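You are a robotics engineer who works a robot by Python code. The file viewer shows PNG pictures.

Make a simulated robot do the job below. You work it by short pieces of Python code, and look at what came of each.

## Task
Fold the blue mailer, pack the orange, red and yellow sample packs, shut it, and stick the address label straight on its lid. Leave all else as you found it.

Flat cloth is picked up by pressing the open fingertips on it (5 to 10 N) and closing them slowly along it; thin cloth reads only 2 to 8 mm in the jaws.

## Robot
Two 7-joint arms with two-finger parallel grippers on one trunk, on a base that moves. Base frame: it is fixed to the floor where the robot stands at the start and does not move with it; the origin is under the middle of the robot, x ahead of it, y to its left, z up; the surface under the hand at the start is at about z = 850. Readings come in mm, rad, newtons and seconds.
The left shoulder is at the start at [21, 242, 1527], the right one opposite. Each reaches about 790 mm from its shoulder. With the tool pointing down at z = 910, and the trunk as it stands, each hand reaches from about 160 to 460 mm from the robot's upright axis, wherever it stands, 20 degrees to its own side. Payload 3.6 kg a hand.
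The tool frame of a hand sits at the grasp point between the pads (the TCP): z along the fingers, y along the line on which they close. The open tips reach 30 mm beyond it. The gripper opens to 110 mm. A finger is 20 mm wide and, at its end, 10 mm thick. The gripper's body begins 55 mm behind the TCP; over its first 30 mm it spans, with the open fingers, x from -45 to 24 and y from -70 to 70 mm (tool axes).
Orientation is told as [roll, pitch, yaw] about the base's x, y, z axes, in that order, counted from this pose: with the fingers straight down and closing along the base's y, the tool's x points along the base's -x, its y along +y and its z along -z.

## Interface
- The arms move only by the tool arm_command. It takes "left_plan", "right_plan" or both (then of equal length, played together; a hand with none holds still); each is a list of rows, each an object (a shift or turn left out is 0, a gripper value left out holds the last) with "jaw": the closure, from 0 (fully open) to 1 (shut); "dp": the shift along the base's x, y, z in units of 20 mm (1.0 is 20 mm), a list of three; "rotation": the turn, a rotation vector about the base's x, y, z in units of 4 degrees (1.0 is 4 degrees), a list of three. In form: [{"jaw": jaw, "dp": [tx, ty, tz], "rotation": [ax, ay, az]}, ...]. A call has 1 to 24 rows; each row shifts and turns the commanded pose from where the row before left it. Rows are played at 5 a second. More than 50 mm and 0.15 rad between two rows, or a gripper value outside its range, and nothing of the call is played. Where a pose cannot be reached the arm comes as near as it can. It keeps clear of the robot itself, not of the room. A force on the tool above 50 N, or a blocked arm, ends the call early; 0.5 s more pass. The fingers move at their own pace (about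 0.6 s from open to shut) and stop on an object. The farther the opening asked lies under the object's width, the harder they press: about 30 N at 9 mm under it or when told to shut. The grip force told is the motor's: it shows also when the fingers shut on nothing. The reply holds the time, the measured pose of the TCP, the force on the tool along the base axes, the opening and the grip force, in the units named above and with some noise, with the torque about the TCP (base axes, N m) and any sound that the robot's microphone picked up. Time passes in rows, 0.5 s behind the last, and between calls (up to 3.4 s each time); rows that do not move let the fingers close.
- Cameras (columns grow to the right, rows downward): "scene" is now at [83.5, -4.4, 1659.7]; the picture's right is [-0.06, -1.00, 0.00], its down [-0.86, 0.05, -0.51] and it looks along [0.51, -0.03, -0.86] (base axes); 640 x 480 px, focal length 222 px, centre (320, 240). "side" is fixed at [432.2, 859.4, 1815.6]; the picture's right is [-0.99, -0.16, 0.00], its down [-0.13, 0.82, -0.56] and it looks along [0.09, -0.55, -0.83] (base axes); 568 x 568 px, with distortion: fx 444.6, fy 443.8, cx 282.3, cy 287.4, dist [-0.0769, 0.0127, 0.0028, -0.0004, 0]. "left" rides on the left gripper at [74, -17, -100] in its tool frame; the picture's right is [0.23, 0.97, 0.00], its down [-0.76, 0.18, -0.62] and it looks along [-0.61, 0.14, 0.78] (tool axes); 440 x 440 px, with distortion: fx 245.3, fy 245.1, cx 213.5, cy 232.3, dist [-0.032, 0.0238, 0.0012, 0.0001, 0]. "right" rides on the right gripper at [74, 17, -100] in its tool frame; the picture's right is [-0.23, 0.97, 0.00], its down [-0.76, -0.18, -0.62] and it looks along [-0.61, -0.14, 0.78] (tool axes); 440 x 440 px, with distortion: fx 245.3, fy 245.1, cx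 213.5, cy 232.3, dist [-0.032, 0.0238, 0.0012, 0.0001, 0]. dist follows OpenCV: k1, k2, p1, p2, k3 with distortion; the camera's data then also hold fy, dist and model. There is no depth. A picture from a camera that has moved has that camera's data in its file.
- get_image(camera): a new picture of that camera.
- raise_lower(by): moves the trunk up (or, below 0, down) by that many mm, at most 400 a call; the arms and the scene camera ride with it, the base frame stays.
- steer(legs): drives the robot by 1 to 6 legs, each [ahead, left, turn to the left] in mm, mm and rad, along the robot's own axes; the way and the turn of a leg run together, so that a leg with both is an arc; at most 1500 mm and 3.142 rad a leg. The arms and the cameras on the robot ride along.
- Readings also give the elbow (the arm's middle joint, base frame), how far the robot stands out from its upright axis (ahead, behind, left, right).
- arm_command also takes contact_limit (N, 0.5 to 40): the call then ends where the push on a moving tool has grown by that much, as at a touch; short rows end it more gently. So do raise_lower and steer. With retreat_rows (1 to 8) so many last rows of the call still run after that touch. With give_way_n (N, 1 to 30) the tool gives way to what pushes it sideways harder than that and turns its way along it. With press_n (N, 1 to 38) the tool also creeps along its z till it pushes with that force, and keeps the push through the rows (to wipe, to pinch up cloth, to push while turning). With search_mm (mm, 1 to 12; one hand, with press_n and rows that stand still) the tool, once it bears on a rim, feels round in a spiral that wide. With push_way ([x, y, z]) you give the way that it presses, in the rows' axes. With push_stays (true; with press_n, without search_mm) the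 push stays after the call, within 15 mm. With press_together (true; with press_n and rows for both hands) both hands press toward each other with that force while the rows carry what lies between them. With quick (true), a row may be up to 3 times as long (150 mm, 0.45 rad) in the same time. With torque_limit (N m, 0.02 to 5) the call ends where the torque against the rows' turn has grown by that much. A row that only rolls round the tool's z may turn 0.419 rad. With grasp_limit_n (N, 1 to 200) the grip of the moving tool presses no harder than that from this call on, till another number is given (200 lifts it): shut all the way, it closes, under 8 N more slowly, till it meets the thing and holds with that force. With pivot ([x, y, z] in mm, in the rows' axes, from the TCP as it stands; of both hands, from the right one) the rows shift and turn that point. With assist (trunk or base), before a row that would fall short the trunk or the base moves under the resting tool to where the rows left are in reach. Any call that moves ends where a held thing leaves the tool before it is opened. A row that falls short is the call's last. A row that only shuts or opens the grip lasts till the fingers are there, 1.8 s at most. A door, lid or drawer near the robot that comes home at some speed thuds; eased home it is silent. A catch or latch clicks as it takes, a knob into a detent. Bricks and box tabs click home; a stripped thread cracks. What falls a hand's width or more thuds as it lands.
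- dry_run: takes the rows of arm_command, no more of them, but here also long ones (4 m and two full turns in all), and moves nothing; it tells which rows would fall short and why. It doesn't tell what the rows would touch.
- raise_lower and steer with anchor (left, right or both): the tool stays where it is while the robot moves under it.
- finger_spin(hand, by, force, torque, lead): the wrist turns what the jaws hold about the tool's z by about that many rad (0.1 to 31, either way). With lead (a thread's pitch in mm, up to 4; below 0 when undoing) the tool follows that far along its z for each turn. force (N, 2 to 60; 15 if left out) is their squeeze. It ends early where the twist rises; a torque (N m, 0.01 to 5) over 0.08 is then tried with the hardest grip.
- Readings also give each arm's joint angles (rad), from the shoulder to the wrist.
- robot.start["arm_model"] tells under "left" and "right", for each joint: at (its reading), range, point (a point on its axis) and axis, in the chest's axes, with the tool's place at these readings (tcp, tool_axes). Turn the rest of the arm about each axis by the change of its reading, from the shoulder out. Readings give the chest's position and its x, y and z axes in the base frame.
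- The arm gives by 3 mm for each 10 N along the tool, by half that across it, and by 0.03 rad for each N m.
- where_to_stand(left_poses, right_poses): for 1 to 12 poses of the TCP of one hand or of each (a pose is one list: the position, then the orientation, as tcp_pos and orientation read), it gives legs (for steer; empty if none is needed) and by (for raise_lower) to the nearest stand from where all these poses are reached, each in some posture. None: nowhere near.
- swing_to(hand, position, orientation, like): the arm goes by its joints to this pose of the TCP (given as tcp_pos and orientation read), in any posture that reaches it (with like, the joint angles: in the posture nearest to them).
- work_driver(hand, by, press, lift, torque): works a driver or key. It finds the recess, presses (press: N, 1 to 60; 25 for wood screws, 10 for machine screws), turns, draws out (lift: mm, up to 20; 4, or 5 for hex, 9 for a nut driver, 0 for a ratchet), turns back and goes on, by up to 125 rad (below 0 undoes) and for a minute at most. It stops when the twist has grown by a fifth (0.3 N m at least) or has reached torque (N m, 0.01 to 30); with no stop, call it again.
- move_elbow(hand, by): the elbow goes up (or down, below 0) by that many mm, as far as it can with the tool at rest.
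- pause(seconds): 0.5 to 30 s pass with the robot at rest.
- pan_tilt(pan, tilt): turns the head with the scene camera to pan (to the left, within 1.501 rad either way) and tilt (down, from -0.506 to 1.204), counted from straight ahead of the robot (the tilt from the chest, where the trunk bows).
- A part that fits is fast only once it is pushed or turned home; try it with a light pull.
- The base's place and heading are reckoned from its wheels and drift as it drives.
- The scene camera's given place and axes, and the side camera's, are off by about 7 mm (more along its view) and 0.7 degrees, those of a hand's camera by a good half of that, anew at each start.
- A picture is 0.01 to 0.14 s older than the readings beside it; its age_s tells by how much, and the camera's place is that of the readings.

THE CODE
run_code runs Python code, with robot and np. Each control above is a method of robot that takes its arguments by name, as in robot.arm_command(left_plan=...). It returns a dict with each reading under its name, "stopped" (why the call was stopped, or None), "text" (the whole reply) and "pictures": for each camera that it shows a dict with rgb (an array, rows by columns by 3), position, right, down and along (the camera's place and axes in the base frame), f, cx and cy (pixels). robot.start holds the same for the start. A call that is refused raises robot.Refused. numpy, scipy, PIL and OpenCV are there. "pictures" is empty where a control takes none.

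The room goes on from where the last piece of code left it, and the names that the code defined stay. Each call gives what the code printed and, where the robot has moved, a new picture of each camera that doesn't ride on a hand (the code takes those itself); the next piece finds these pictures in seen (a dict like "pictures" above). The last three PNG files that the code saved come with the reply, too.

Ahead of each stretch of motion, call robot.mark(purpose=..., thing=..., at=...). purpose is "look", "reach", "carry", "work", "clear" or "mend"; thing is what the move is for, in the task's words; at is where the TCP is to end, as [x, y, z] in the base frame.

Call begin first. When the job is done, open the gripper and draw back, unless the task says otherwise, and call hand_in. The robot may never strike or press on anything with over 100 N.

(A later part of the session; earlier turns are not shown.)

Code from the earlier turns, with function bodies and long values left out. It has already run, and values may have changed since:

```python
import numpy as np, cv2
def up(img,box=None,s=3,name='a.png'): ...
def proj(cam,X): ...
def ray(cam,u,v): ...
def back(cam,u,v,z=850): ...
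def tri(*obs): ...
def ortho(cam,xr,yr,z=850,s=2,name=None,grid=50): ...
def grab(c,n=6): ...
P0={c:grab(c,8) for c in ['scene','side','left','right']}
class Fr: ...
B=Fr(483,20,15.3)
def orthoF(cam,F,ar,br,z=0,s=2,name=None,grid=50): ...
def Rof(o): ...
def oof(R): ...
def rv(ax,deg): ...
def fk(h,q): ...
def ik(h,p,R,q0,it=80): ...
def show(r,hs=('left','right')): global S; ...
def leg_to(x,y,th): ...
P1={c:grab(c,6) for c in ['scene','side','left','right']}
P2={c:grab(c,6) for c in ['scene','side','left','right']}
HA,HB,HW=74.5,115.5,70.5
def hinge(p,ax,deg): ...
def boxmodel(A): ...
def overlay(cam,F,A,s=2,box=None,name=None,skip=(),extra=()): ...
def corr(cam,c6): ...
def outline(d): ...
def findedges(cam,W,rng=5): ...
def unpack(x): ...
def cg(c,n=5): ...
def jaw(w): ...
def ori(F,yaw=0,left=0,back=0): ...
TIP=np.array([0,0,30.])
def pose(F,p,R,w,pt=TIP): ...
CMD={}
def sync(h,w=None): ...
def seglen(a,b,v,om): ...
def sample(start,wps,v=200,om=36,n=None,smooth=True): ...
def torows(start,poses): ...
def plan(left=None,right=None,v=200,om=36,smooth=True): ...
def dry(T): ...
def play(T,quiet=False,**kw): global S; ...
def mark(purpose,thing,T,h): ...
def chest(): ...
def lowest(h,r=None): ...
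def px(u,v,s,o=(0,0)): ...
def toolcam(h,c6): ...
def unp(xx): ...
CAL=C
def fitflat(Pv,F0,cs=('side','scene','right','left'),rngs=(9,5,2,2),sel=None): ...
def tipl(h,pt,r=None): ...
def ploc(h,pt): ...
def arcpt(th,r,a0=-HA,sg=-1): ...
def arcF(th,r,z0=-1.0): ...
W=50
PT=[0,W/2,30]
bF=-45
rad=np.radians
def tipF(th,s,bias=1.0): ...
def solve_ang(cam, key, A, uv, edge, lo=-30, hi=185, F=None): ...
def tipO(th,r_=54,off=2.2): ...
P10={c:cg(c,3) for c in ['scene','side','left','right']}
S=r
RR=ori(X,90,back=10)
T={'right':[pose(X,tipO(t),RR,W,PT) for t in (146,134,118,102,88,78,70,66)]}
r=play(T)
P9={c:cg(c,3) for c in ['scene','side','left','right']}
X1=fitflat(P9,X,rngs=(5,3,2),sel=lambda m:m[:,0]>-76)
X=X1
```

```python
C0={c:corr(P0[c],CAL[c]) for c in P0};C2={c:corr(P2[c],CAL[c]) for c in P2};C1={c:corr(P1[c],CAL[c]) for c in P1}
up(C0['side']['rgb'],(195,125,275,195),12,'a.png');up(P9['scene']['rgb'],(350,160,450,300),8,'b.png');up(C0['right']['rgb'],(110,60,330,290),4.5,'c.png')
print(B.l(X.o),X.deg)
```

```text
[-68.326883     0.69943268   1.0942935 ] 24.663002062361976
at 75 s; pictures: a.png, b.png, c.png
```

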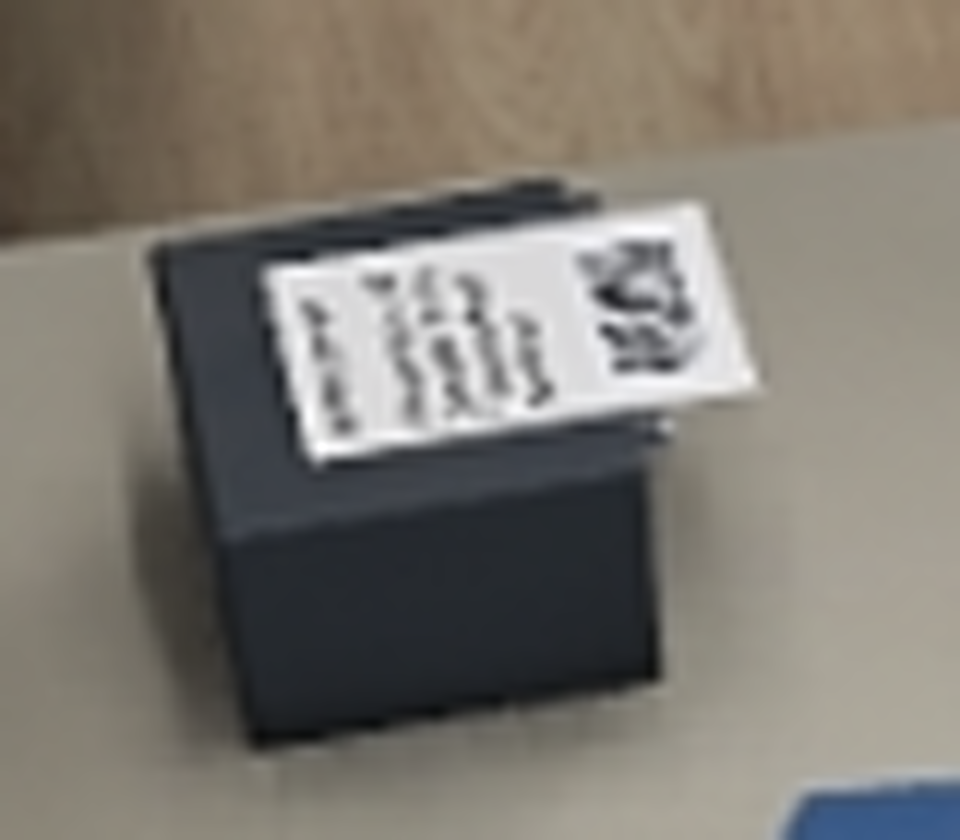

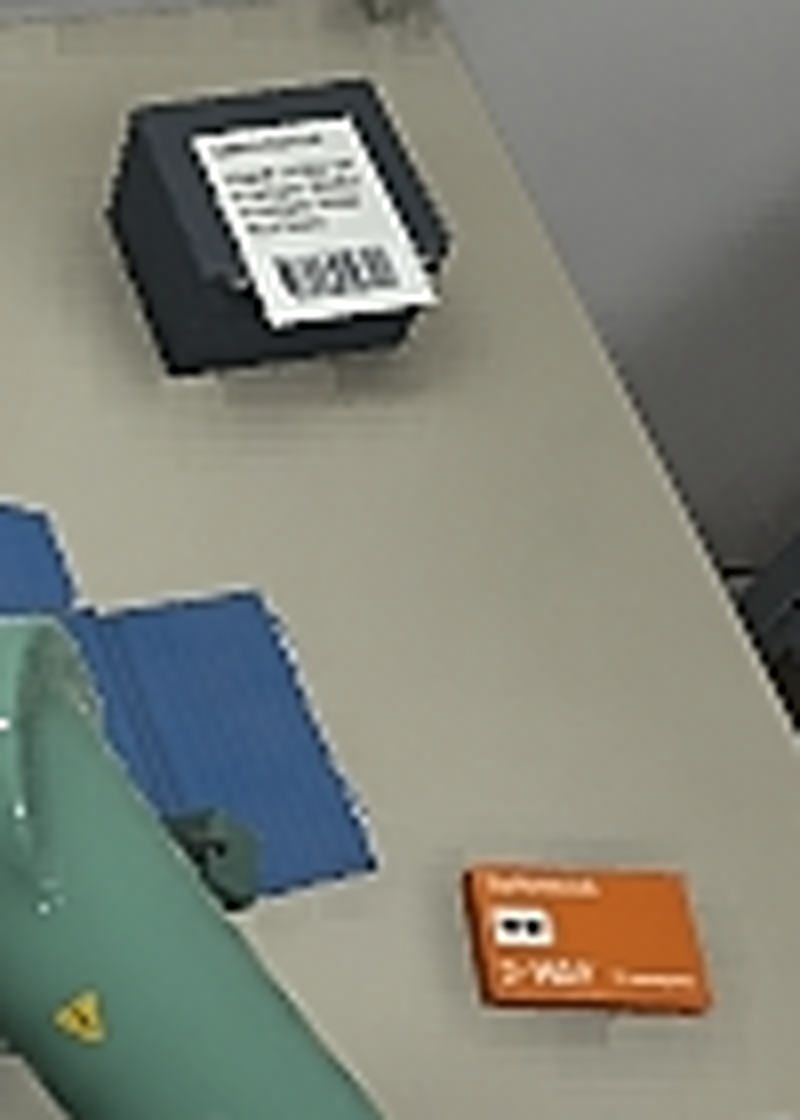

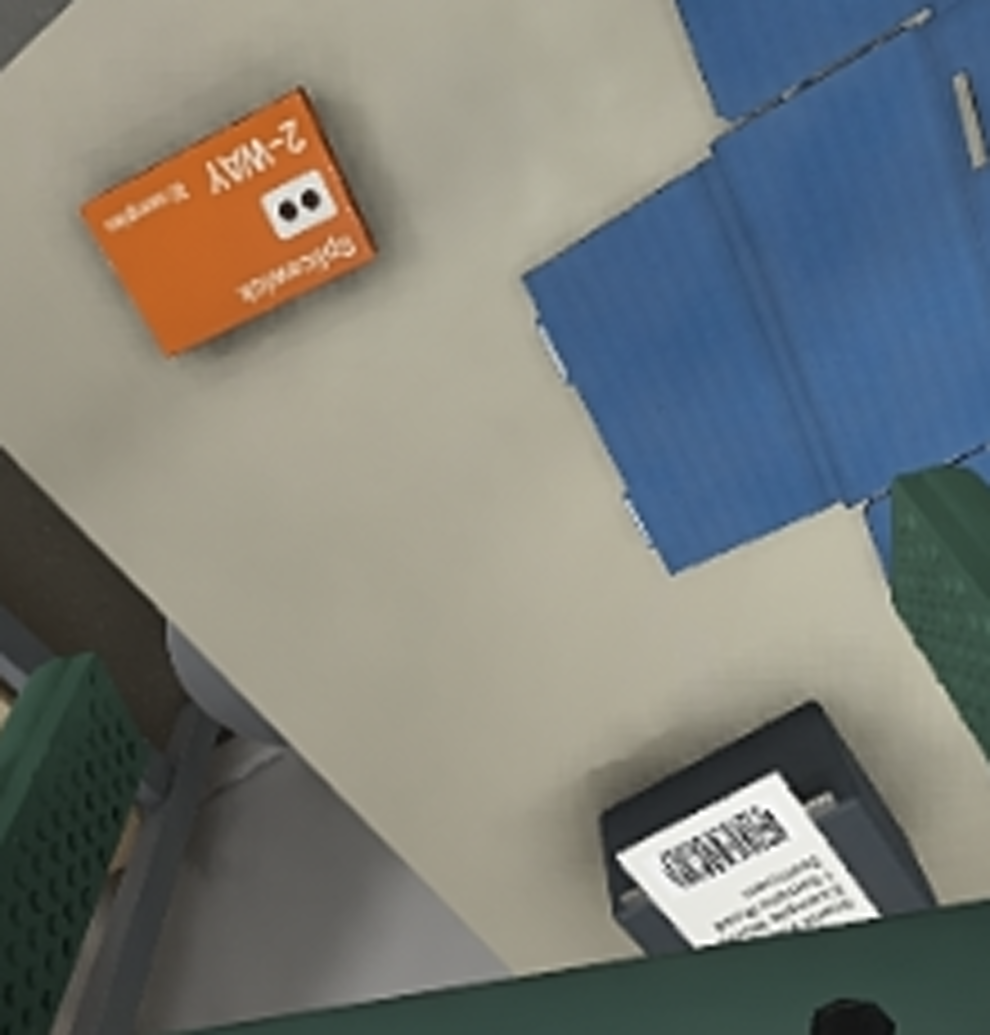

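```python
sd=lambda u,v:(C0['side'],*px(u,v,12,(195,125)));sc=lambda u,v:(P9['scene'],*px(u,v,8,(350,160)));rc=lambda u,v:(C0['right'],*px(u,v,4.5,(110,60)))
LAB=[]
for n,o in dict(lab_fl=[sd(762,390),sc(273,328),rc(778,771)],lab_fr=[sd(702,203),sc(438,302),rc(616,853)],lab_br=[sd(263,268),sc(350,114)],lab_bl=[sd(315,466),sc(190,136)],
    disp_fl0=[sd(663,680),sc(168,378),rc(815,700)],disp_bl=[sd(222,535),sc(130,108)],disp_br=[sd(155,248),sc(372,78)],
    or_fl=[sc(497,1003),rc(296,91)],or_br=[sc(682,872),rc(168,356)]).items():
    Q,e=tri(*o);print(n,B.l(Q).round(1),e)
    if n.startswith('lab'): LAB.append(Q)
# gripper point model (tool frame)
def gripts(h,w):
    sy=1 if h=='right' else -1;L={}
    box=lambda xs,ys,zs:np.array([[x,y,z] for x in xs for y in ys for z in zs],float)
    L['fing']=np.vstack([box((-10,10),(s*w/2,s*(w/2+10)),(30,18,5)) for s in(1,-1)]+[box((-10,10),(s*w/2,s*(w/2+16)),(5,-15,-35,-55)) for s in(1,-1)])
    L['body']=np.vstack([box((-24,0,24),(-55,-27,0,27,55),(-55,-85,-112)),box((-45,),(-22,0,22),(-70,-92,-115))])
    L['cam']=box((62,80,98),(17*sy-18,17*sy+18),(-92,-128))
    an=np.linspace(0,2*np.pi,12,endpoint=False)
    L['wrist']=np.vstack([np.c_[r_*np.cos(an),r_*np.sin(an),np.full(12,z)] for r_,z in((40,-115),(42,-140),(50,-165),(58,-190),(50,-225))])
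    return L
def earframe(th,ph,s=-1,sg=1):
    er=np.array([sg*np.cos(rad(th)),0,np.sin(rad(th))]);nw=np.array([-sg*np.sin(rad(th)),0,np.cos(rad(th))])
    ed=np.array([0,s*np.cos(rad(ph)),0])+np.sin(rad(ph))*nw;ne=np.cos(rad(ph))*nw-np.array([0,s*np.sin(rad(ph)),0])
    return er,ed,ne
def eargrip(Fb,th,ph,psi,rho,d,camout,w,s=-1,lift=0):
    er,ed,ne=earframe(th,ph,s);g=np.cos(rad(psi))*ed+np.sin(rad(psi))*er
    x_=(np.cos(rad(psi))*er-np.sin(rad(psi))*ed)*(1 if camout else -1);z_=-g;R=np.c_[x_,np.cross(z_,x_),z_]
    return pose(Fb,np.array([HA,s*113,1+lift])+rho*er+d*ed,Fb.R@R,w)
Xa=Fr(*B.w([-112,5,0])[:2],B.deg-10,X.o[2])
sched=[(0,25),(25,25),(45,23),(70,13),(90,0),(110,-15),(130,-30),(150,-40)]
for camout,psi,rho in((1,22,30),(0,35,26)):
    print('camout',camout)
    for th,ph in sched:
        p,R,w=eargrip(Xa,th,ph,psi,rho,6,camout,0);G=gripts('right',2)
        print(th,{k:int(B.l(v@R.T+p)[:,2].min()) for k,v in G.items()},'max a',int(max(B.l(v@R.T+p)[:,0].max() for v in G.values())),'wrist',B.l(p-190*R[:,2]).round())
sync('right',30)
for camout,psi,rho,via in((1,22,30,[135]),(0,35,26,[45])):
    w0=[pose(Xa,[-40,-170,110],ori(Xa,via[0],left=-30),30),eargrip(Xa,0,25,psi,rho+15,60,camout,30,lift=35)]
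    wp=w0+[eargrip(Xa,th,ph,psi,rho,6,camout,0,lift=35 if th==0 else 0) for th,ph in sched]
    print(robot.dry_run(right_plan=torows(CMD['right'],wp))['text'])
```

```text
lab_fl [ 131.9 -252.2   73.8] [array([ 0.1, -0.2]), array([-0.5, -0.3]), array([-0.9, -0.2])]
lab_fr [ 141.9 -327.2   73.9] [array([ 0.1, -0.1]), array([-0.6,  0. ]), array([-0.7,  0.3])]
lab_br [ 256.6 -314.9   74.5] [array([-0.2, -0.4]), array([-0.2,  0.3])]
lab_bl [ 245.3 -236.5   74.7] [array([-0.3, -0.4]), array([-0.2,  0.3])]
disp_fl0 [ 162.9 -227.1    1.9] [array([ 0. , -0.1]), array([-0.3, -0.1]), array([-0.4, -0. ])]
disp_bl [ 268.1 -213.2   73.4] [array([0., 0.]), array([ 0., -0.])]
disp_br [ 285.1 -333.2   69.6] [array([-0.3, -0.5]), array([-0.3,  0.4])]
or_fl [-152.9 -299.1    8.8] [array([-0.5, -0.3]), array([-1.1, -0.4])]
or_br [-106.7 -383.7   17.2] [array([-0.3, -0.1]), array([-0.6, -0.1])]
camout 1
0 {'fing': -6, 'body': -15, 'cam': 5, 'wrist': 25} max a 100 wrist [  19. -326.   91.]
25 {'fing': 5, 'body': 9, 'cam': 66, 'wrist': 58} max a 74 wrist [ -28. -318.  130.]
45 {'fing': 12, 'body': 20, 'cam': 99, 'wrist': 66} max a 42 wrist [ -71. -313.  140.]
70 {'fing': 18, 'body': 27, 'cam': 122, 'wrist': 56} max a -3 wrist [-100. -320.  124.]
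90 {'fing': 22, 'body': 27, 'cam': 135, 'wrist': 49} max a -17 wrist [ -95. -326.  115.]
110 {'fing': 18, 'body': 29, 'cam': 135, 'wrist': 58} max a -13 wrist [ -81. -321.  126.]
130 {'fing': 14, 'body': 31, 'cam': 134, 'wrist': 80} max a -21 wrist [ -82. -300.  156.]
150 {'fing': 10, 'body': 37, 'cam': 121, 'wrist': 94} max a -47 wrist [-116. -272.  175.]
camout 0
0 {'fing': -7, 'body': -21, 'cam': 60, 'wrist': 18} max a 122 wrist [  62. -312.   81.]
25 {'fing': 5, 'body': 14, 'cam': 70, 'wrist': 63} max a 71 wrist [  16. -304.  138.]
45 {'fing': 10, 'body': 29, 'cam': 57, 'wrist': 82} max a 25 wrist [ -33. -298.  161.]
70 {'fing': 16, 'body': 42, 'cam': 28, 'wrist': 82} max a -2 wrist [ -77. -300.  159.]
90 {'fing': 19, 'body': 57, 'cam': 17, 'wrist': 78} max a -14 wrist [ -91. -303.  154.]
110 {'fing': 16, 'body': 43, 'cam': 19, 'wrist': 84} max a -18 wrist [ -96. -295.  162.]
130 {'fing': 13, 'body': 42, 'cam': 46, 'wrist': 97} max a -30 wrist [-112. -273.  179.]
150 {'fing': 10, 'body': 42, 'cam': 76, 'wrist': 99} max a -41 wrist [-154. -247.  182.]
right hand would fall short: row 2, 3, 4, 5, 6, 7, 8, 9, 10 (row 2: the arm would meet the robot's body; short by 142.0 mm and 0.89 rad; another posture of the arm reaches the last pose; with assist the robot looks for a place from which the rows are in reach)
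right hand would fall short: row 2, 3, 4, 6, 7, 8, 9, 10 (row 2: the arm is stretched; short by 30.0 mm and 0.157 rad; another posture of the arm reaches the last pose; with assist the robot looks for a place from which the rows are in reach)
at 75 s; pictures: scene, side
```

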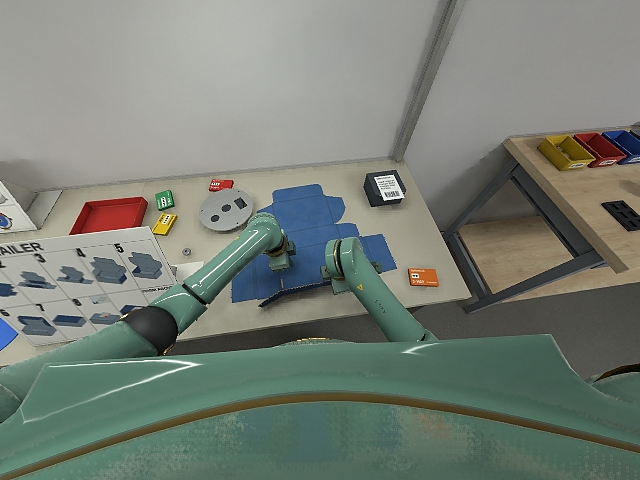

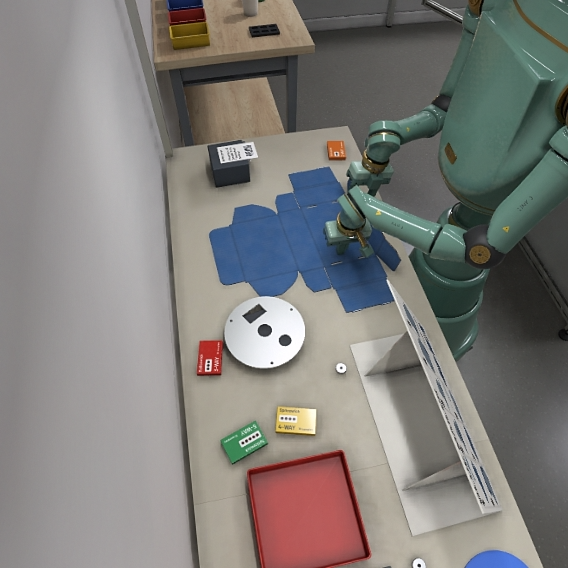

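```python
def sh(ps,dz,da=0): return [(p+B.R@[da,0,dz],R,w) for p,R,w in ps]
def drylong(dz=0,**kw):
    N=max(len(v) for v in kw.values());a={}
    for h,v in kw.items():
        v=list(v)+[v[-1]]*(N-len(v));a[h+'_plan']=torows(CMD[h],sh(v,dz,-dz*0.12))
    t=robot.dry_run(**a)['text'];return t.split('; with assist')[0]
sync('left',0)
Laway=[pose(Xa,[-40,220,90],ori(Xa,-90,left=15),30)]
for dz in (90,130):
  for camout,psi,rho,vias in((1,22,30,[90,135]),(1,22,30,[60,0,-70,-140]),(0,35,26,[90,45]),(0,30,28,[90,45])):
    w0=[pose(Xa,[-60+25*i,-120-20*i,90],ori(Xa,v,left=-12*i),30) for i,v in enumerate(vias)]+[eargrip(Xa,0,25,psi,rho+15,60,camout,30,lift=35)]
    wp=w0+[eargrip(Xa,th,ph,psi,rho,6,camout,0,lift=35 if th==0 else 0) for th,ph in sched]
    print(dz,camout,psi,len(w0),drylong(dz,right=wp,left=Laway))
```

```text
90 1 22 3 right hand would fall short: row 3, 6, 7, 8, 9, 10, 11 (row 3: joint 5, 6 at its end (1 is at the shoulder); short by 17.0 mm and 0.14 rad; another posture of the arm reaches the last pose
90 1 22 5 right hand would fall short: row 3, 4, 5, 6, 7, 8, 9, 10, 11, 12, 13 (row 3: joint 6, 7 at its end (1 is at the shoulder); short by 27.0 mm and 0.942 rad; another posture of the arm reaches the last pose
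90 0 35 3 right hand would fall short: row 3, 4, 7, 8, 9, 10, 11 (row 3: joint 5, 6 at its end (1 is at the shoulder); short by 96.0 mm and 0.628 rad; another posture of the arm reaches the last pose
90 0 30 3 right hand would fall short: row 3, 4, 7, 8, 9, 10, 11 (row 3: joint 5, 6 at its end (1 is at the shoulder); short by 85.0 mm and 0.541 rad; another posture of the arm reaches the last pose
130 1 22 3 right hand would fall short: row 3, 4, 6, 7, 8, 9, 10, 11 (row 3: joint 5, 6 at its end (1 is at the shoulder); short by 61.0 mm and 0.471 rad; another posture of the arm reaches the last pose
130 1 22 5 right hand would fall short: row 2, 3, 4, 5, 6, 7, 8, 9, 10, 11, 12, 13 (row 2: joint 6, 7 at its end (1 is at the shoulder); short by 4.0 mm and 0.14 rad; another posture of the arm reaches the last pose
130 0 35 3 right hand would fall short: row 3, 4, 5, 7, 8, 9, 10, 11 (row 3: joint 5, 6 at its end (1 is at the shoulder); short by 135.0 mm and 0.855 rad; another posture of the arm reaches the last pose
130 0 30 3 right hand would fall short: row 3, 4, 5, 7, 8, 9, 10, 11 (row 3: joint 5, 6 at its end (1 is at the shoulder); short by 131.0 mm and 0.838 rad; another posture of the arm reaches the last pose
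at 75 s; pictures: scene, side
```

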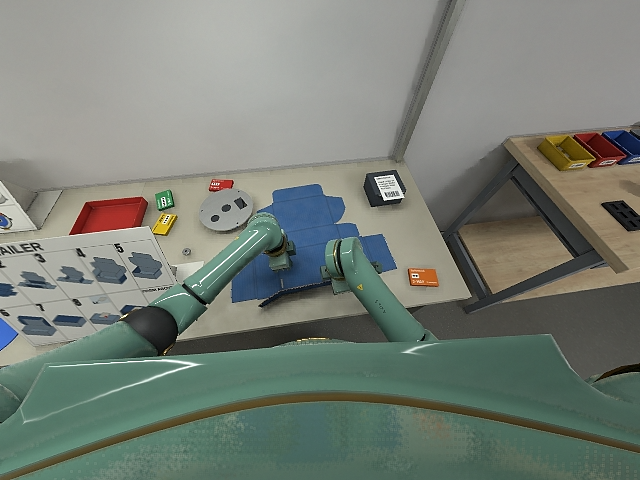

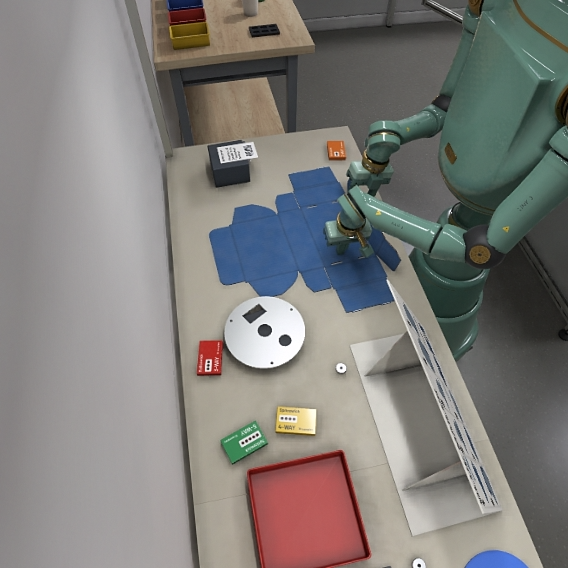

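```python
Mx=np.diag([1.,-1,1])
def mirror(ps):
    x_,y_,t_=S['robot x, y, heading'];Fb=Fr(x_,y_,np.degrees(t_),0)
    return [(Fb.w(Mx@Fb.l(p)),Fb.R@Mx@Fb.R.T@R@Mx,w) for p,R,w in ps]
Raway=[pose(B,[-60,-330,60],ori(B,90),30)]
for dz in (70,110):
  for camout,psi,rho,vias in((1,22,30,[90,135]),(1,22,30,[60,0,-70,-140]),(0,35,26,[90,45]),(0,32,27,[90,45])):
    w0=[pose(Xa,[-20+15*i,-120-20*i,40],ori(Xa,v,left=-12*i),30) for i,v in enumerate(vias)]+[eargrip(Xa,0,25,psi,rho+15,60,camout,30,lift=35)]
    wp=w0+[eargrip(Xa,th,ph,psi,rho,6,camout,0,lift=35 if th==0 else 0) for th,ph in sched]
    print(dz,camout,psi,len(w0),drylong(dz,left=mirror(wp),right=Raway))
def chestat(dz):
    c,Rc=chest();return c+B.R@[dz*0.12,0,-dz],Rc
def ikw(h,ps,q0,dz=0):
    c,Rc=chestat(dz);out=[]
    for p,R,w in ps:
        q0,e,pts=ik(h,Rc.T@(p-c),Rc.T@R,q0);out.append((q0,e,B.l(Rc@pts[3]+c)))
    return out
for camout,psi,rho,q7 in((1,22,30,-1.5),(0,35,26,1.3)):
    wp=[eargrip(Xa,th,ph,psi,rho,6,camout,0,lift=35 if th==0 else 0) for th,ph in sched]
    for q,e,el in ikw('right',wp,[0.5,0.3,-0.3,0.8,1.8,-2,q7],90): print(np.round(q,2),round(e,3),el.round())
```

```text
70 1 22 3 left hand would fall short: row 6, 7, 8, 9, 10, 11 (row 6: joint 7 at its end (1 is at the shoulder); short by 8.0 mm and 0.209 rad; another posture of the arm reaches the last pose
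70 1 22 5 left hand would fall short: row 4, 5, 6, 7, 8, 9 (row 4: the arm would meet the robot's body; short by 13.0 mm and 0.541 rad; another posture of the arm reaches the last pose
70 0 35 3 left hand would fall short: row 3, 4 (row 3: the arm is stretched; short by 3.0 mm and 0.017 rad; another posture of the arm reaches the last pose
70 0 32 3 every row is in reach
110 1 22 3 left hand would fall short: row 7, 8, 9, 10, 11 (row 7: the arm would meet the robot's body; short by 13.0 mm and 0.471 rad; another posture of the arm reaches the last pose
110 1 22 5 left hand would fall short: row 4, 5, 6, 7 (row 4: joint 7 at its end (1 is at the shoulder); short by 18.0 mm and 0.82 rad; another posture of the arm reaches the last pose
110 0 35 3 every row is in reach
110 0 32 3 every row is in reach
[ 0.49  0.24 -0.11  1.    2.19 -2.24 -2.39] 0.0 [-263. -306.  188.]
[ 0.3   0.17  0.05  1.29  1.88 -2.06 -2.8 ] 0.0 [-314. -288.  158.]
[ 0.4  -0.37  0.8   1.52  1.61 -2.75 -2.97] 0.03 [-297. -140.  176.]
[ 0.26 -0.37  0.67  1.73  1.92 -2.83 -2.97] 0.289 [-334. -138.  162.]
[ 0.18 -0.37  0.55  1.87  2.01 -2.83 -2.97] 0.596 [-354. -135.  157.]
[ 0.14 -0.37  0.38  2.    1.99 -2.83 -2.97] 0.922 [-364. -131.  156.]
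[ 0.12 -0.37  0.14  2.09  1.8  -2.83 -2.97] 1.225 [-367. -124.  158.]
[ 0.29  0.32 -0.58  2.27  1.85 -2.83 -2.97] 0.982 [-271. -347.  197.]
[ 0.74  0.19 -0.22  0.55  2.32 -2.5   0.73] 0.001 [-202. -288.  233.]
[ 0.46  0.2  -0.08  1.1   1.98 -2.26  0.45] 0.001 [-271. -293.  179.]
[ 0.27  0.16  0.02  1.45  1.78 -2.14  0.2 ] 0.0 [-322. -283.  154.]
[ 0.13  0.07  0.14  1.63  1.67 -2.05 -0.31] 0.0 [-363. -260.  140.]
[ 0.09  0.04  0.18  1.66  1.68 -2.05 -0.75] 0.0 [-375. -251.  137.]
[ 0.08  0.02  0.17  1.71  1.64 -2.08 -1.14] 0.001 [-380. -246.  136.]
[ 0.03 -0.02  0.14  1.83  1.47 -2.06 -1.52] 0.0 [-395. -232.  134.]
[-0.1  -0.1   0.12  1.98  1.17 -1.85 -1.96] 0.0 [-436. -206.  134.]
at 75 s; pictures: scene, side
```

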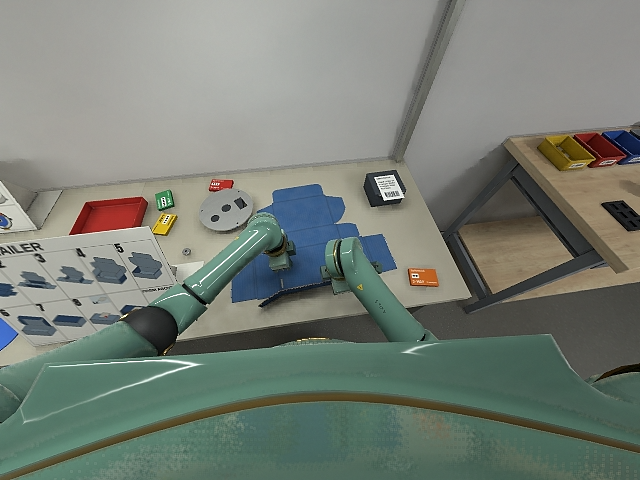

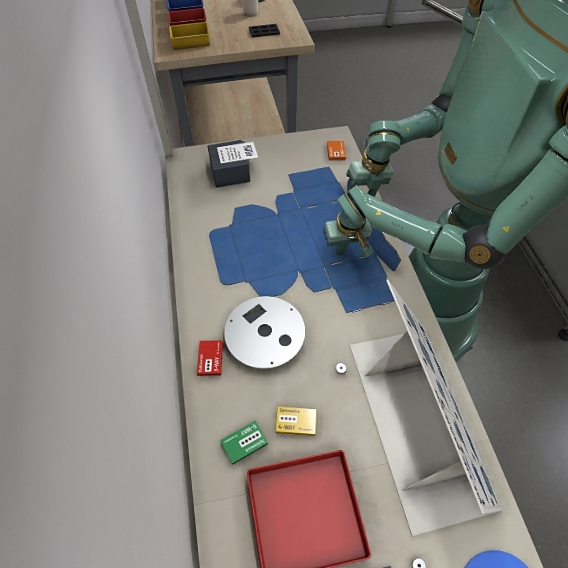

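```python
Xa=Fr(*B.w([-118,6,0])[:2],B.deg-10,X.o[2])
PSI,RHO=37,25
sched=[(0,24),(25,25),(45,24),(70,16),(90,0),(110,-17),(130,-31),(150,-40)]
OBST={'orange':([-158,-390,0],[-96,-296,19]),'disp':([160,-340,0],[290,-212,76]),'label':([128,-330,70],[260,-235,77])}
def clr(h,p,R,w):
    G=np.vstack(list(gripts(h,w).values()));Q=B.l(G@R.T+p);o={'tab':round(float(Q[:,2].min()))}
    for k,(lo,hi) in OBST.items(): o[k]=round(float(np.linalg.norm(np.maximum(np.maximum(lo-Q,Q-hi),0),axis=1).min()))
    return o
for th in (0,12,25,45,60,70,80,90,100,110,130,150):
    ph=np.interp(th,*zip(*sched));p,R,w=eargrip(Xa,th,ph,PSI,RHO,6,0,0,lift=np.interp(th,[0,30],[42,0]));print(th,clr('right',p,R,2))
sync('right',50)
upR=pose(X,[-60,-170,150],ori(X,80,left=-5,back=10),50)
q1=ikw('right',[upR],S['right_joint angles'])[0][0];print(q1.round(2))
pre=eargrip(Xa,0,32,PSI-12,RHO+5,110,0,54,lift=55);pre=(pre[0]+[0,0,90],pre[1],54)
q2,e,el=ikw('right',[pre],[0.6,0.2,-0.2,0.7,2.2,-2.4,0.7])[0];print(q2.round(2),e,el)
c_,Rc_=chest()
for u in np.linspace(0,1,11):
    p,R,pts,_=fk('right',q1+(q2-q1)*u);p=Rc_@p+c_;R=Rc_@R;print(round(u,1),B.l(p).round(),(B.R.T@R[:,2]).round(2),clr('right',p,R,50))
```

```text
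0 {'tab': 18, 'orange': 96, 'disp': 50, 'label': 23}
12 {'tab': 22, 'orange': 84, 'disp': 73, 'label': 45}
25 {'tab': 12, 'orange': 69, 'disp': 103, 'label': 76}
45 {'tab': 10, 'orange': 57, 'disp': 150, 'label': 118}
60 {'tab': 14, 'orange': 42, 'disp': 163, 'label': 133}
70 {'tab': 16, 'orange': 34, 'disp': 171, 'label': 143}
80 {'tab': 17, 'orange': 23, 'disp': 176, 'label': 149}
90 {'tab': 19, 'orange': 19, 'disp': 183, 'label': 155}
100 {'tab': 17, 'orange': 17, 'disp': 182, 'label': 153}
110 {'tab': 16, 'orange': 18, 'disp': 184, 'label': 156}
130 {'tab': 13, 'orange': 49, 'disp': 197, 'label': 165}
150 {'tab': 10, 'orange': 72, 'disp': 213, 'label': 181}
[ 0.16  0.3  -0.33  2.11  2.59  2.48  1.14]
[ 0.53  0.51 -0.2   1.21  2.57 -2.47  1.14] 5.2802080521636105e-05 [-277.64272736 -379.97584031  308.06255351]
0.0 [-105. -180.  181.] [ 0.16  0.11 -0.98] {'tab': 145, 'orange': 167, 'disp': 240, 'label': 214}
0.1 [ -20. -232.  193.] [ 0.5  -0.09 -0.86] {'tab': 149, 'orange': 154, 'disp': 172, 'label': 149}
0.2 [  53. -265.  234.] [ 0.77 -0.19 -0.6 ] {'tab': 188, 'orange': 216, 'disp': 155, 'label': 134}
0.3 [ 105. -275.  289.] [ 0.95 -0.16 -0.27] {'tab': 252, 'orange': 260, 'disp': 180, 'label': 175}
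0.4 [ 131. -262.  343.] [1.   0.01 0.05] {'tab': 275, 'orange': 261, 'disp': 234, 'label': 222}
0.5 [ 132. -231.  381.] [0.92 0.27 0.28] {'tab': 269, 'orange': 253, 'disp': 251, 'label': 241}
0.6 [ 112. -196.  393.] [0.73 0.57 0.37] {'tab': 264, 'orange': 250, 'disp': 253, 'label': 233}
0.7 [  75. -170.  376.] [0.48 0.82 0.31] {'tab': 260, 'orange': 250, 'disp': 242, 'label': 224}
0.8 [  32. -164.  335.] [0.19 0.98 0.11] {'tab': 257, 'orange': 255, 'disp': 233, 'label': 215}
0.9 [ -10. -187.  279.] [-0.07  0.98 -0.18] {'tab': 229, 'orange': 234, 'disp': 221, 'label': 200}
1.0 [ -42. -240.  220.] [-0.28  0.83 -0.48] {'tab': 173, 'orange': 173, 'disp': 205, 'label': 180}
at 75 s; pictures: none, as the robot has not moved
```

```python
DZ=100
sync('left',0);p,R,w=CMD['left'];CMD['left']=(p-[0,0,6.3],R,w)
RLg=ori(X,-90,left=2,back=10)
def wallpt(th,rho,b): return np.array([-HA-rho*np.cos(rad(th)),b,1+rho*np.sin(rad(th))])
gl=wallpt(80,30,60)
T=plan(left=[pose(X,[12,74,55],ori(X,-93,left=8,back=2),15),pose(X,gl+[-4,0,DZ],RLg,38)],
       right=[pose(X,[-76,-52,100],ori(X,90,back=10),50),upR],v=170)
if dry(T):
    mark('reach','blue mailer',T,'left');r=play(T)
    pre=eargrip(Xa,0,30,27,RHO,6,0,54,lift=42);pre=(pre[0]+Xa.R@[0,-95,60+DZ],pre[1],54)
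    q2,e,el=ikw('right',[pre],[0.6,0.3,-0.2,0.9,2.3,-2.4,0.9])[0];print(q2.round(2),e)
    robot.mark(purpose='reach',thing='blue mailer',at=[float(v) for v in pre[0]])
    try:
        r=robot.swing_to(hand='right',position=[float(v) for v in pre[0]],orientation=[float(v) for v in oof(pre[1])],like=[float(v) for v in q2]);show(r)
    except robot.Refused as e: print('refused',e)
```

```text
7 rows: every row is in reach
t 78.1 stopped None
left B [-168.    46.   160.9] rpy [  9.9  -2.2 -80.8] F [ 0.5  0.7 -0.6] M [ 0.    0.   -0.02] open 37.5 0.0 elb [-351.  268.  235.] q [ 0.24  0.13 -0.89  2.05  1.16 -2.57  0.57]
right B [-106.6 -180.5  180.8] rpy [-9.1 -6.7 89.6] F [ 0.5  0.2 -0.2] M [-0.01  0.   -0.02] open 50.3 0.1 elb [-371. -321.  243.] q [ 0.15  0.3  -0.32  2.12  2.58  2.48  1.13]
  > left joints allow a turn about the tool's z of: [3.84, -0.873]
  > right joints allow a turn about the tool's z of: [1.571, -4.363]
  > stops so far: 1, the hardest at 51 N
  left meas-cmd [-2.  -0.5 -0.3] [-0.2  0.  -0.2]
  right meas-cmd [-2.  -0.3  0.3] [ 0.  -0.1  0.1]
[ 0.53  0.53 -0.22  1.19  2.65 -2.5   1.13] 6.708457752923771e-05
t 83.8 stopped None
left B [-168.1   45.9  160.8] rpy [  9.9  -2.2 -80.8] F [-0.7 -0.4  0.2] M [ 0.    0.   -0.02] open 37.5 0.1 elb [-351.  269.  235.] q [ 0.24  0.13 -0.89  2.06  1.16 -2.57  0.57]
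right B [ -47.6 -246.1  219.7] rpy [62.9 13.2 13.9] F [0.  0.4 0.2] M [-0.04 -0.01  0.01] open 50.3 0.1 elb [-275. -391.  312.] q [ 0.54  0.54 -0.25  1.18  2.66 -2.48  1.11]
  > stops so far: 1, the hardest at 51 N
at 84 s; pictures: scene, side
```

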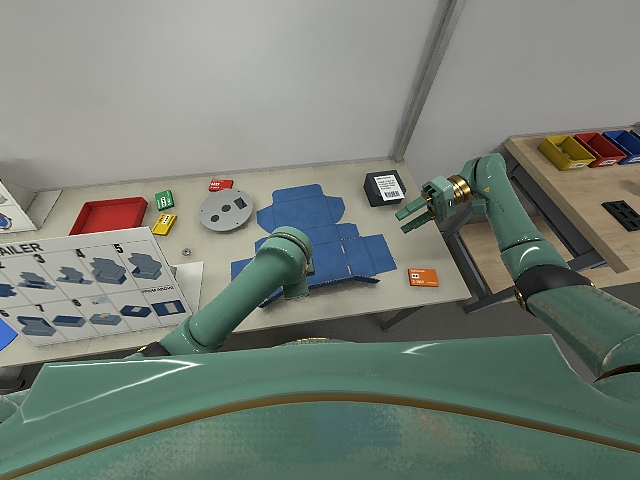

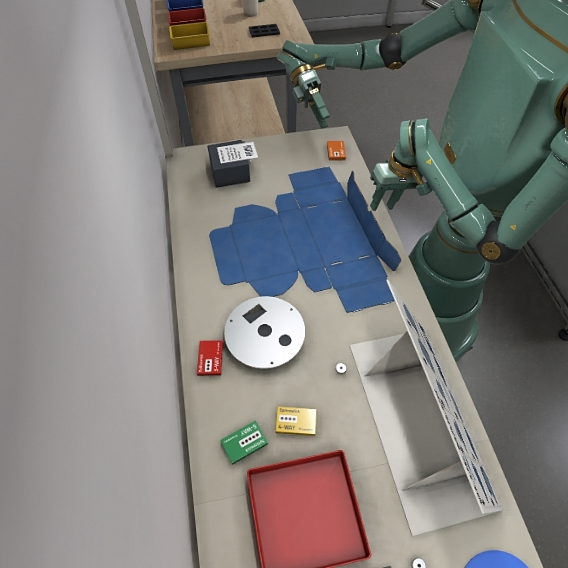

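```python
robot.mark(purpose='reach',thing='blue mailer',at=[float(v) for v in np.array(S['left_tcp_pos'])-[0,0,100]])
r=robot.raise_lower(by=-100);show(r);print(r['chest position'],r['chest axes'])
sync('left',38);sync('right',50)
P9={c:cg(c,3) for c in ['scene','side','left','right']}
X1=fitflat(P9,X,rngs=(5,3,2),sel=lambda m:m[:,0]>-76);print(X.l(X1.o),X1.deg-X.deg,X1.deg);X=X1
A=dict(f=80,fL=-17,fR=-17)
overlay(P9['left'],X,A,2.2,name='a.png');overlay(P9['right'],X,A,2.2,name='b.png');print(tipl('left',TIP))
```

```text
t 85.6 stopped None
left B [-168.5   46.8   58.3] rpy [  9.5  -2.2 -80.8] F [ 0.1 -0.3  0.1] M [ 0.01  0.02 -0.01] open 37.5 0.0 elb [-355.  263.  126.] q [ 0.22  0.12 -0.88  2.1   1.16 -2.62  0.59]
right B [ -47.2 -245.   120.6] rpy [62.7 13.1 14. ] F [0.2 0.7 0.1] M [-0.02  0.01 -0.02] open 50.3 0.0 elb [-269. -451.  264.] q [ 0.7   0.83 -0.76  1.28  2.74 -1.96  0.72]
  > stops so far: 1, the hardest at 51 N
[59.8, -89.4, 1286.1] [[0.9619, 0.2632, -0.0735], [-0.2639, 0.9646, 0.0001], [0.0709, 0.0193, 0.9973]]
{'side': 151, 'scene': 141, 'right': 60, 'left': 4} 0.49
[-0.66004174 -1.16146484  0.        ] 0.20725517393960757 24.870257236301583
[-85.54167601  62.11674419  27.63565813]
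at 86 s; pictures: scene, side, a.png, b.png
```

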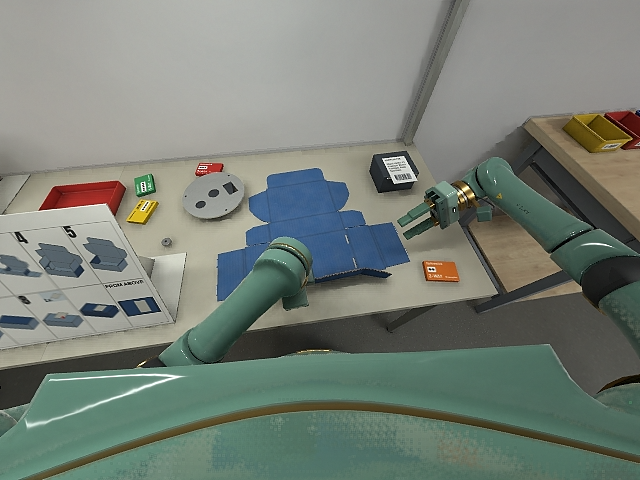

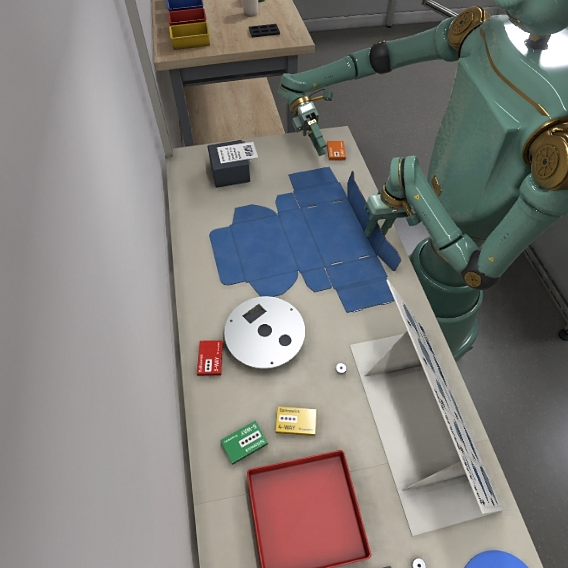

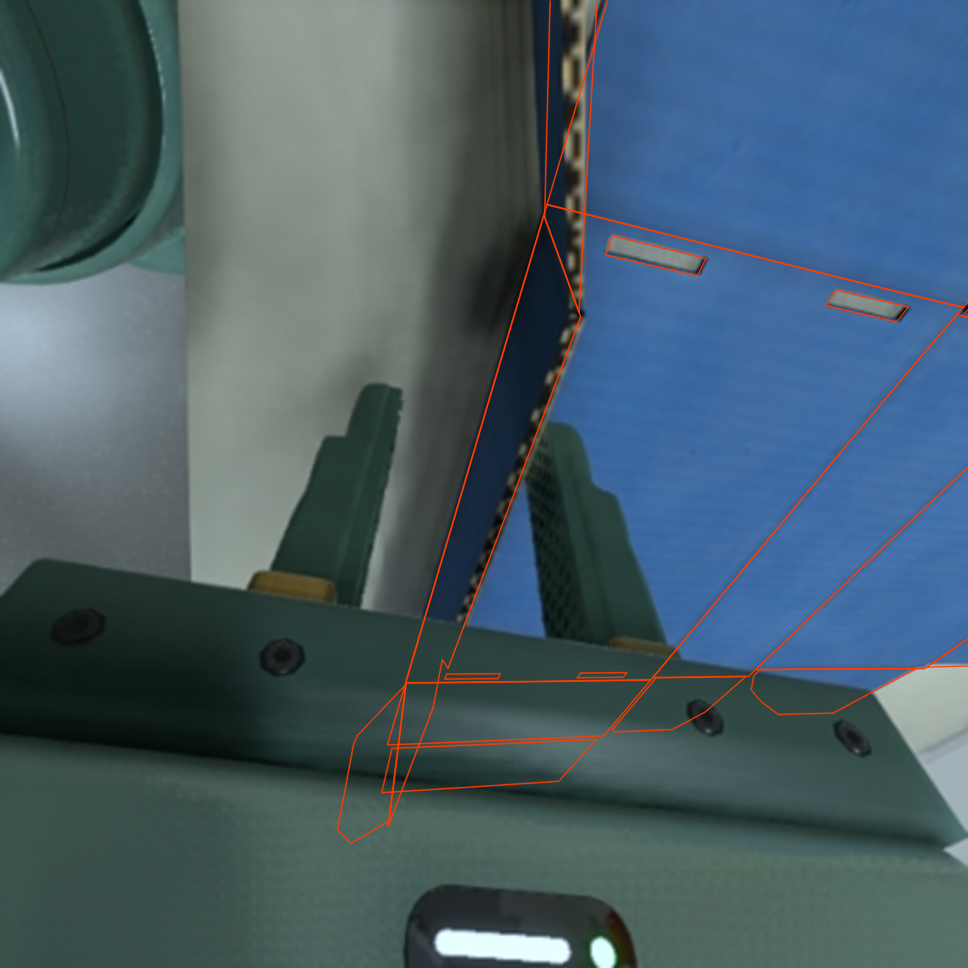

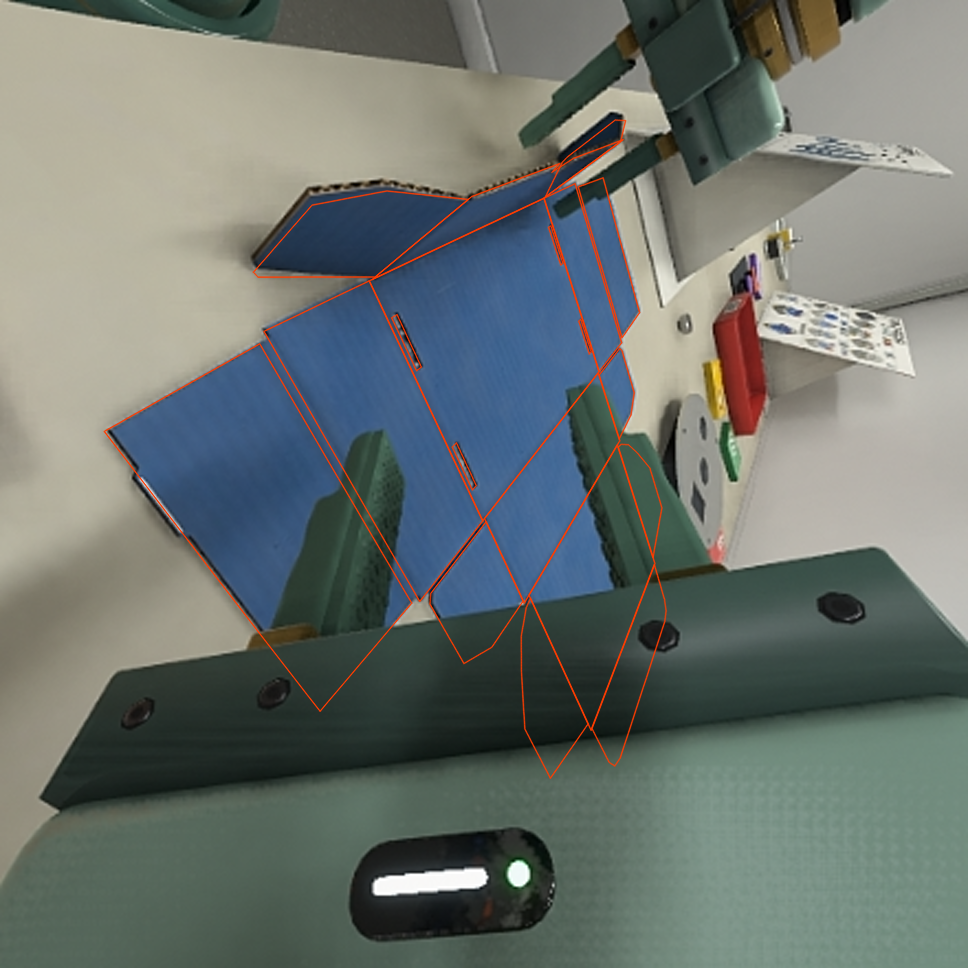

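```python
class FT(Fr):
    def __init__(s,o,R): s.o=np.array(o,float);s.R=np.array(R);s.deg=np.degrees(np.arctan2(R[1,0],R[0,0]))
def rolled(F,deg,b0):
    Rl=rv([1,0,0],-deg);return FT(F.w(np.array([0,b0,0])-Rl@[0,b0,0]),F.R@Rl)
def blend(F0,F1,u): return Fr(*(F0.o[:2]*(1-u)+F1.o[:2]*u),F0.deg*(1-u)+F1.deg*u,F0.o[2])
gl=wallpt(80.5,28,61)
def Lwall(F,w): return pose(F,gl,ori(F,-90,left=2,back=9.5),w)
Tc={'left':[Lwall(X,20),Lwall(X,0),Lwall(X,0)]}
car=[Lwall(rolled(blend(X,Xa,u),ro,185),0) for u,ro in((0.15,1.5),(0.6,5),(1,8))]
print(drylong(0,left=Tc['left']+car))
```

```text
every row is in reach
at 86 s; pictures: scene, side
```

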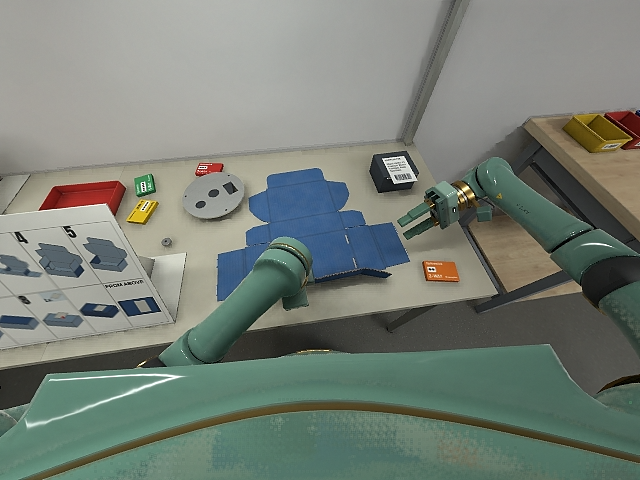

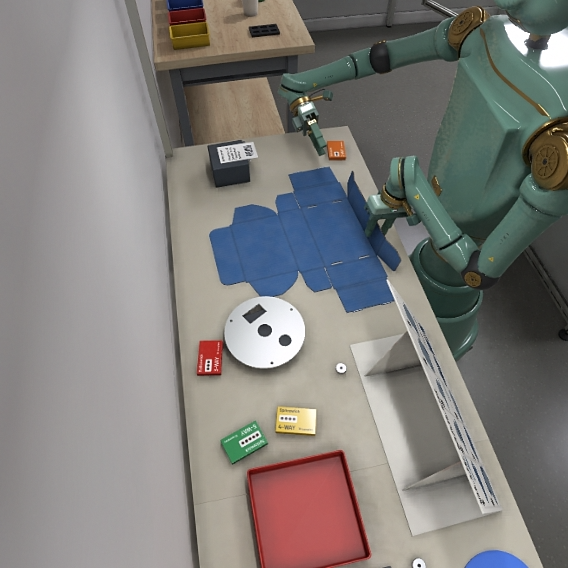

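```python
mark('reach','blue mailer',Tc,'left');r=play(Tc)
T=plan(left=car,v=70,om=14);mark('carry','blue mailer',T,'left');r=play(T)
P11={c:cg(c,3) for c in ['scene','side','left','right']}
Xr=rolled(Xa,8,185);A=dict(f=80,fL=-19,fR=-20)
overlay(P11['side'],Xr,A,4,(190,130,440,340),name='a.png');overlay(P11['right'],Xr,A,2.2,name='b.png');overlay(P11['scene'],Xr,A,5,(200,160,450,330),name='c.png')
```

```text
t 87.0 stopped None
left B [-161.4   44.1   59.9] rpy [ 10.   -2.1 -80.6] F [0.5 0.2 1.2] M [ 0.07 -0.06 -0.06] open 2.3 30.2 elb [-349.  259.  130.] q [ 0.24  0.12 -0.88  2.08  1.15 -2.62  0.59]
right B [ -48.1 -245.4  119.7] rpy [62.7 13.2 14. ] F [ 0.9  0.1 -0.6] M [ 0.02  0.03 -0.04] open 50.3 0.1 elb [-269. -450.  265.] q [ 0.7   0.82 -0.76  1.28  2.74 -1.96  0.72]
  > left joints allow a turn about the tool's z of: [4.014, -0.698]
  > stops so far: 1, the hardest at 51 N
  left meas-cmd [ 0.6 -2.5  0.6] [ 0.  -0.5 -0.1]
t 89.2 stopped None
left B [-189.3   89.9   75.1] rpy [  9.7  -9.9 -99.8] F [ 0.   0.9 -0.5] M [ 0.14 -0.06 -0.01] open 2.3 30.7 elb [-359.  351.  141.] q [ 0.21  0.4  -0.82  2.32  1.26 -2.33  0.17]
right B [ -48.  -245.3  119.7] rpy [62.7 13.2 14. ] F [-0.6 -0.6  0.2] M [ 0.02 -0.01  0.02] open 50.3 0.2 elb [-269. -450.  265.] q [ 0.7   0.82 -0.76  1.28  2.74 -1.96  0.72]
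  > left joints allow a turn about the tool's z of: [3.491, -1.92]
  > stops so far: 1, the hardest at 51 N
  left meas-cmd [-0.9 -0.9 -0.7] [ 0.1 -0.2  0.2]
at 89 s; pictures: scene, side, a.png, b.png, c.png
```

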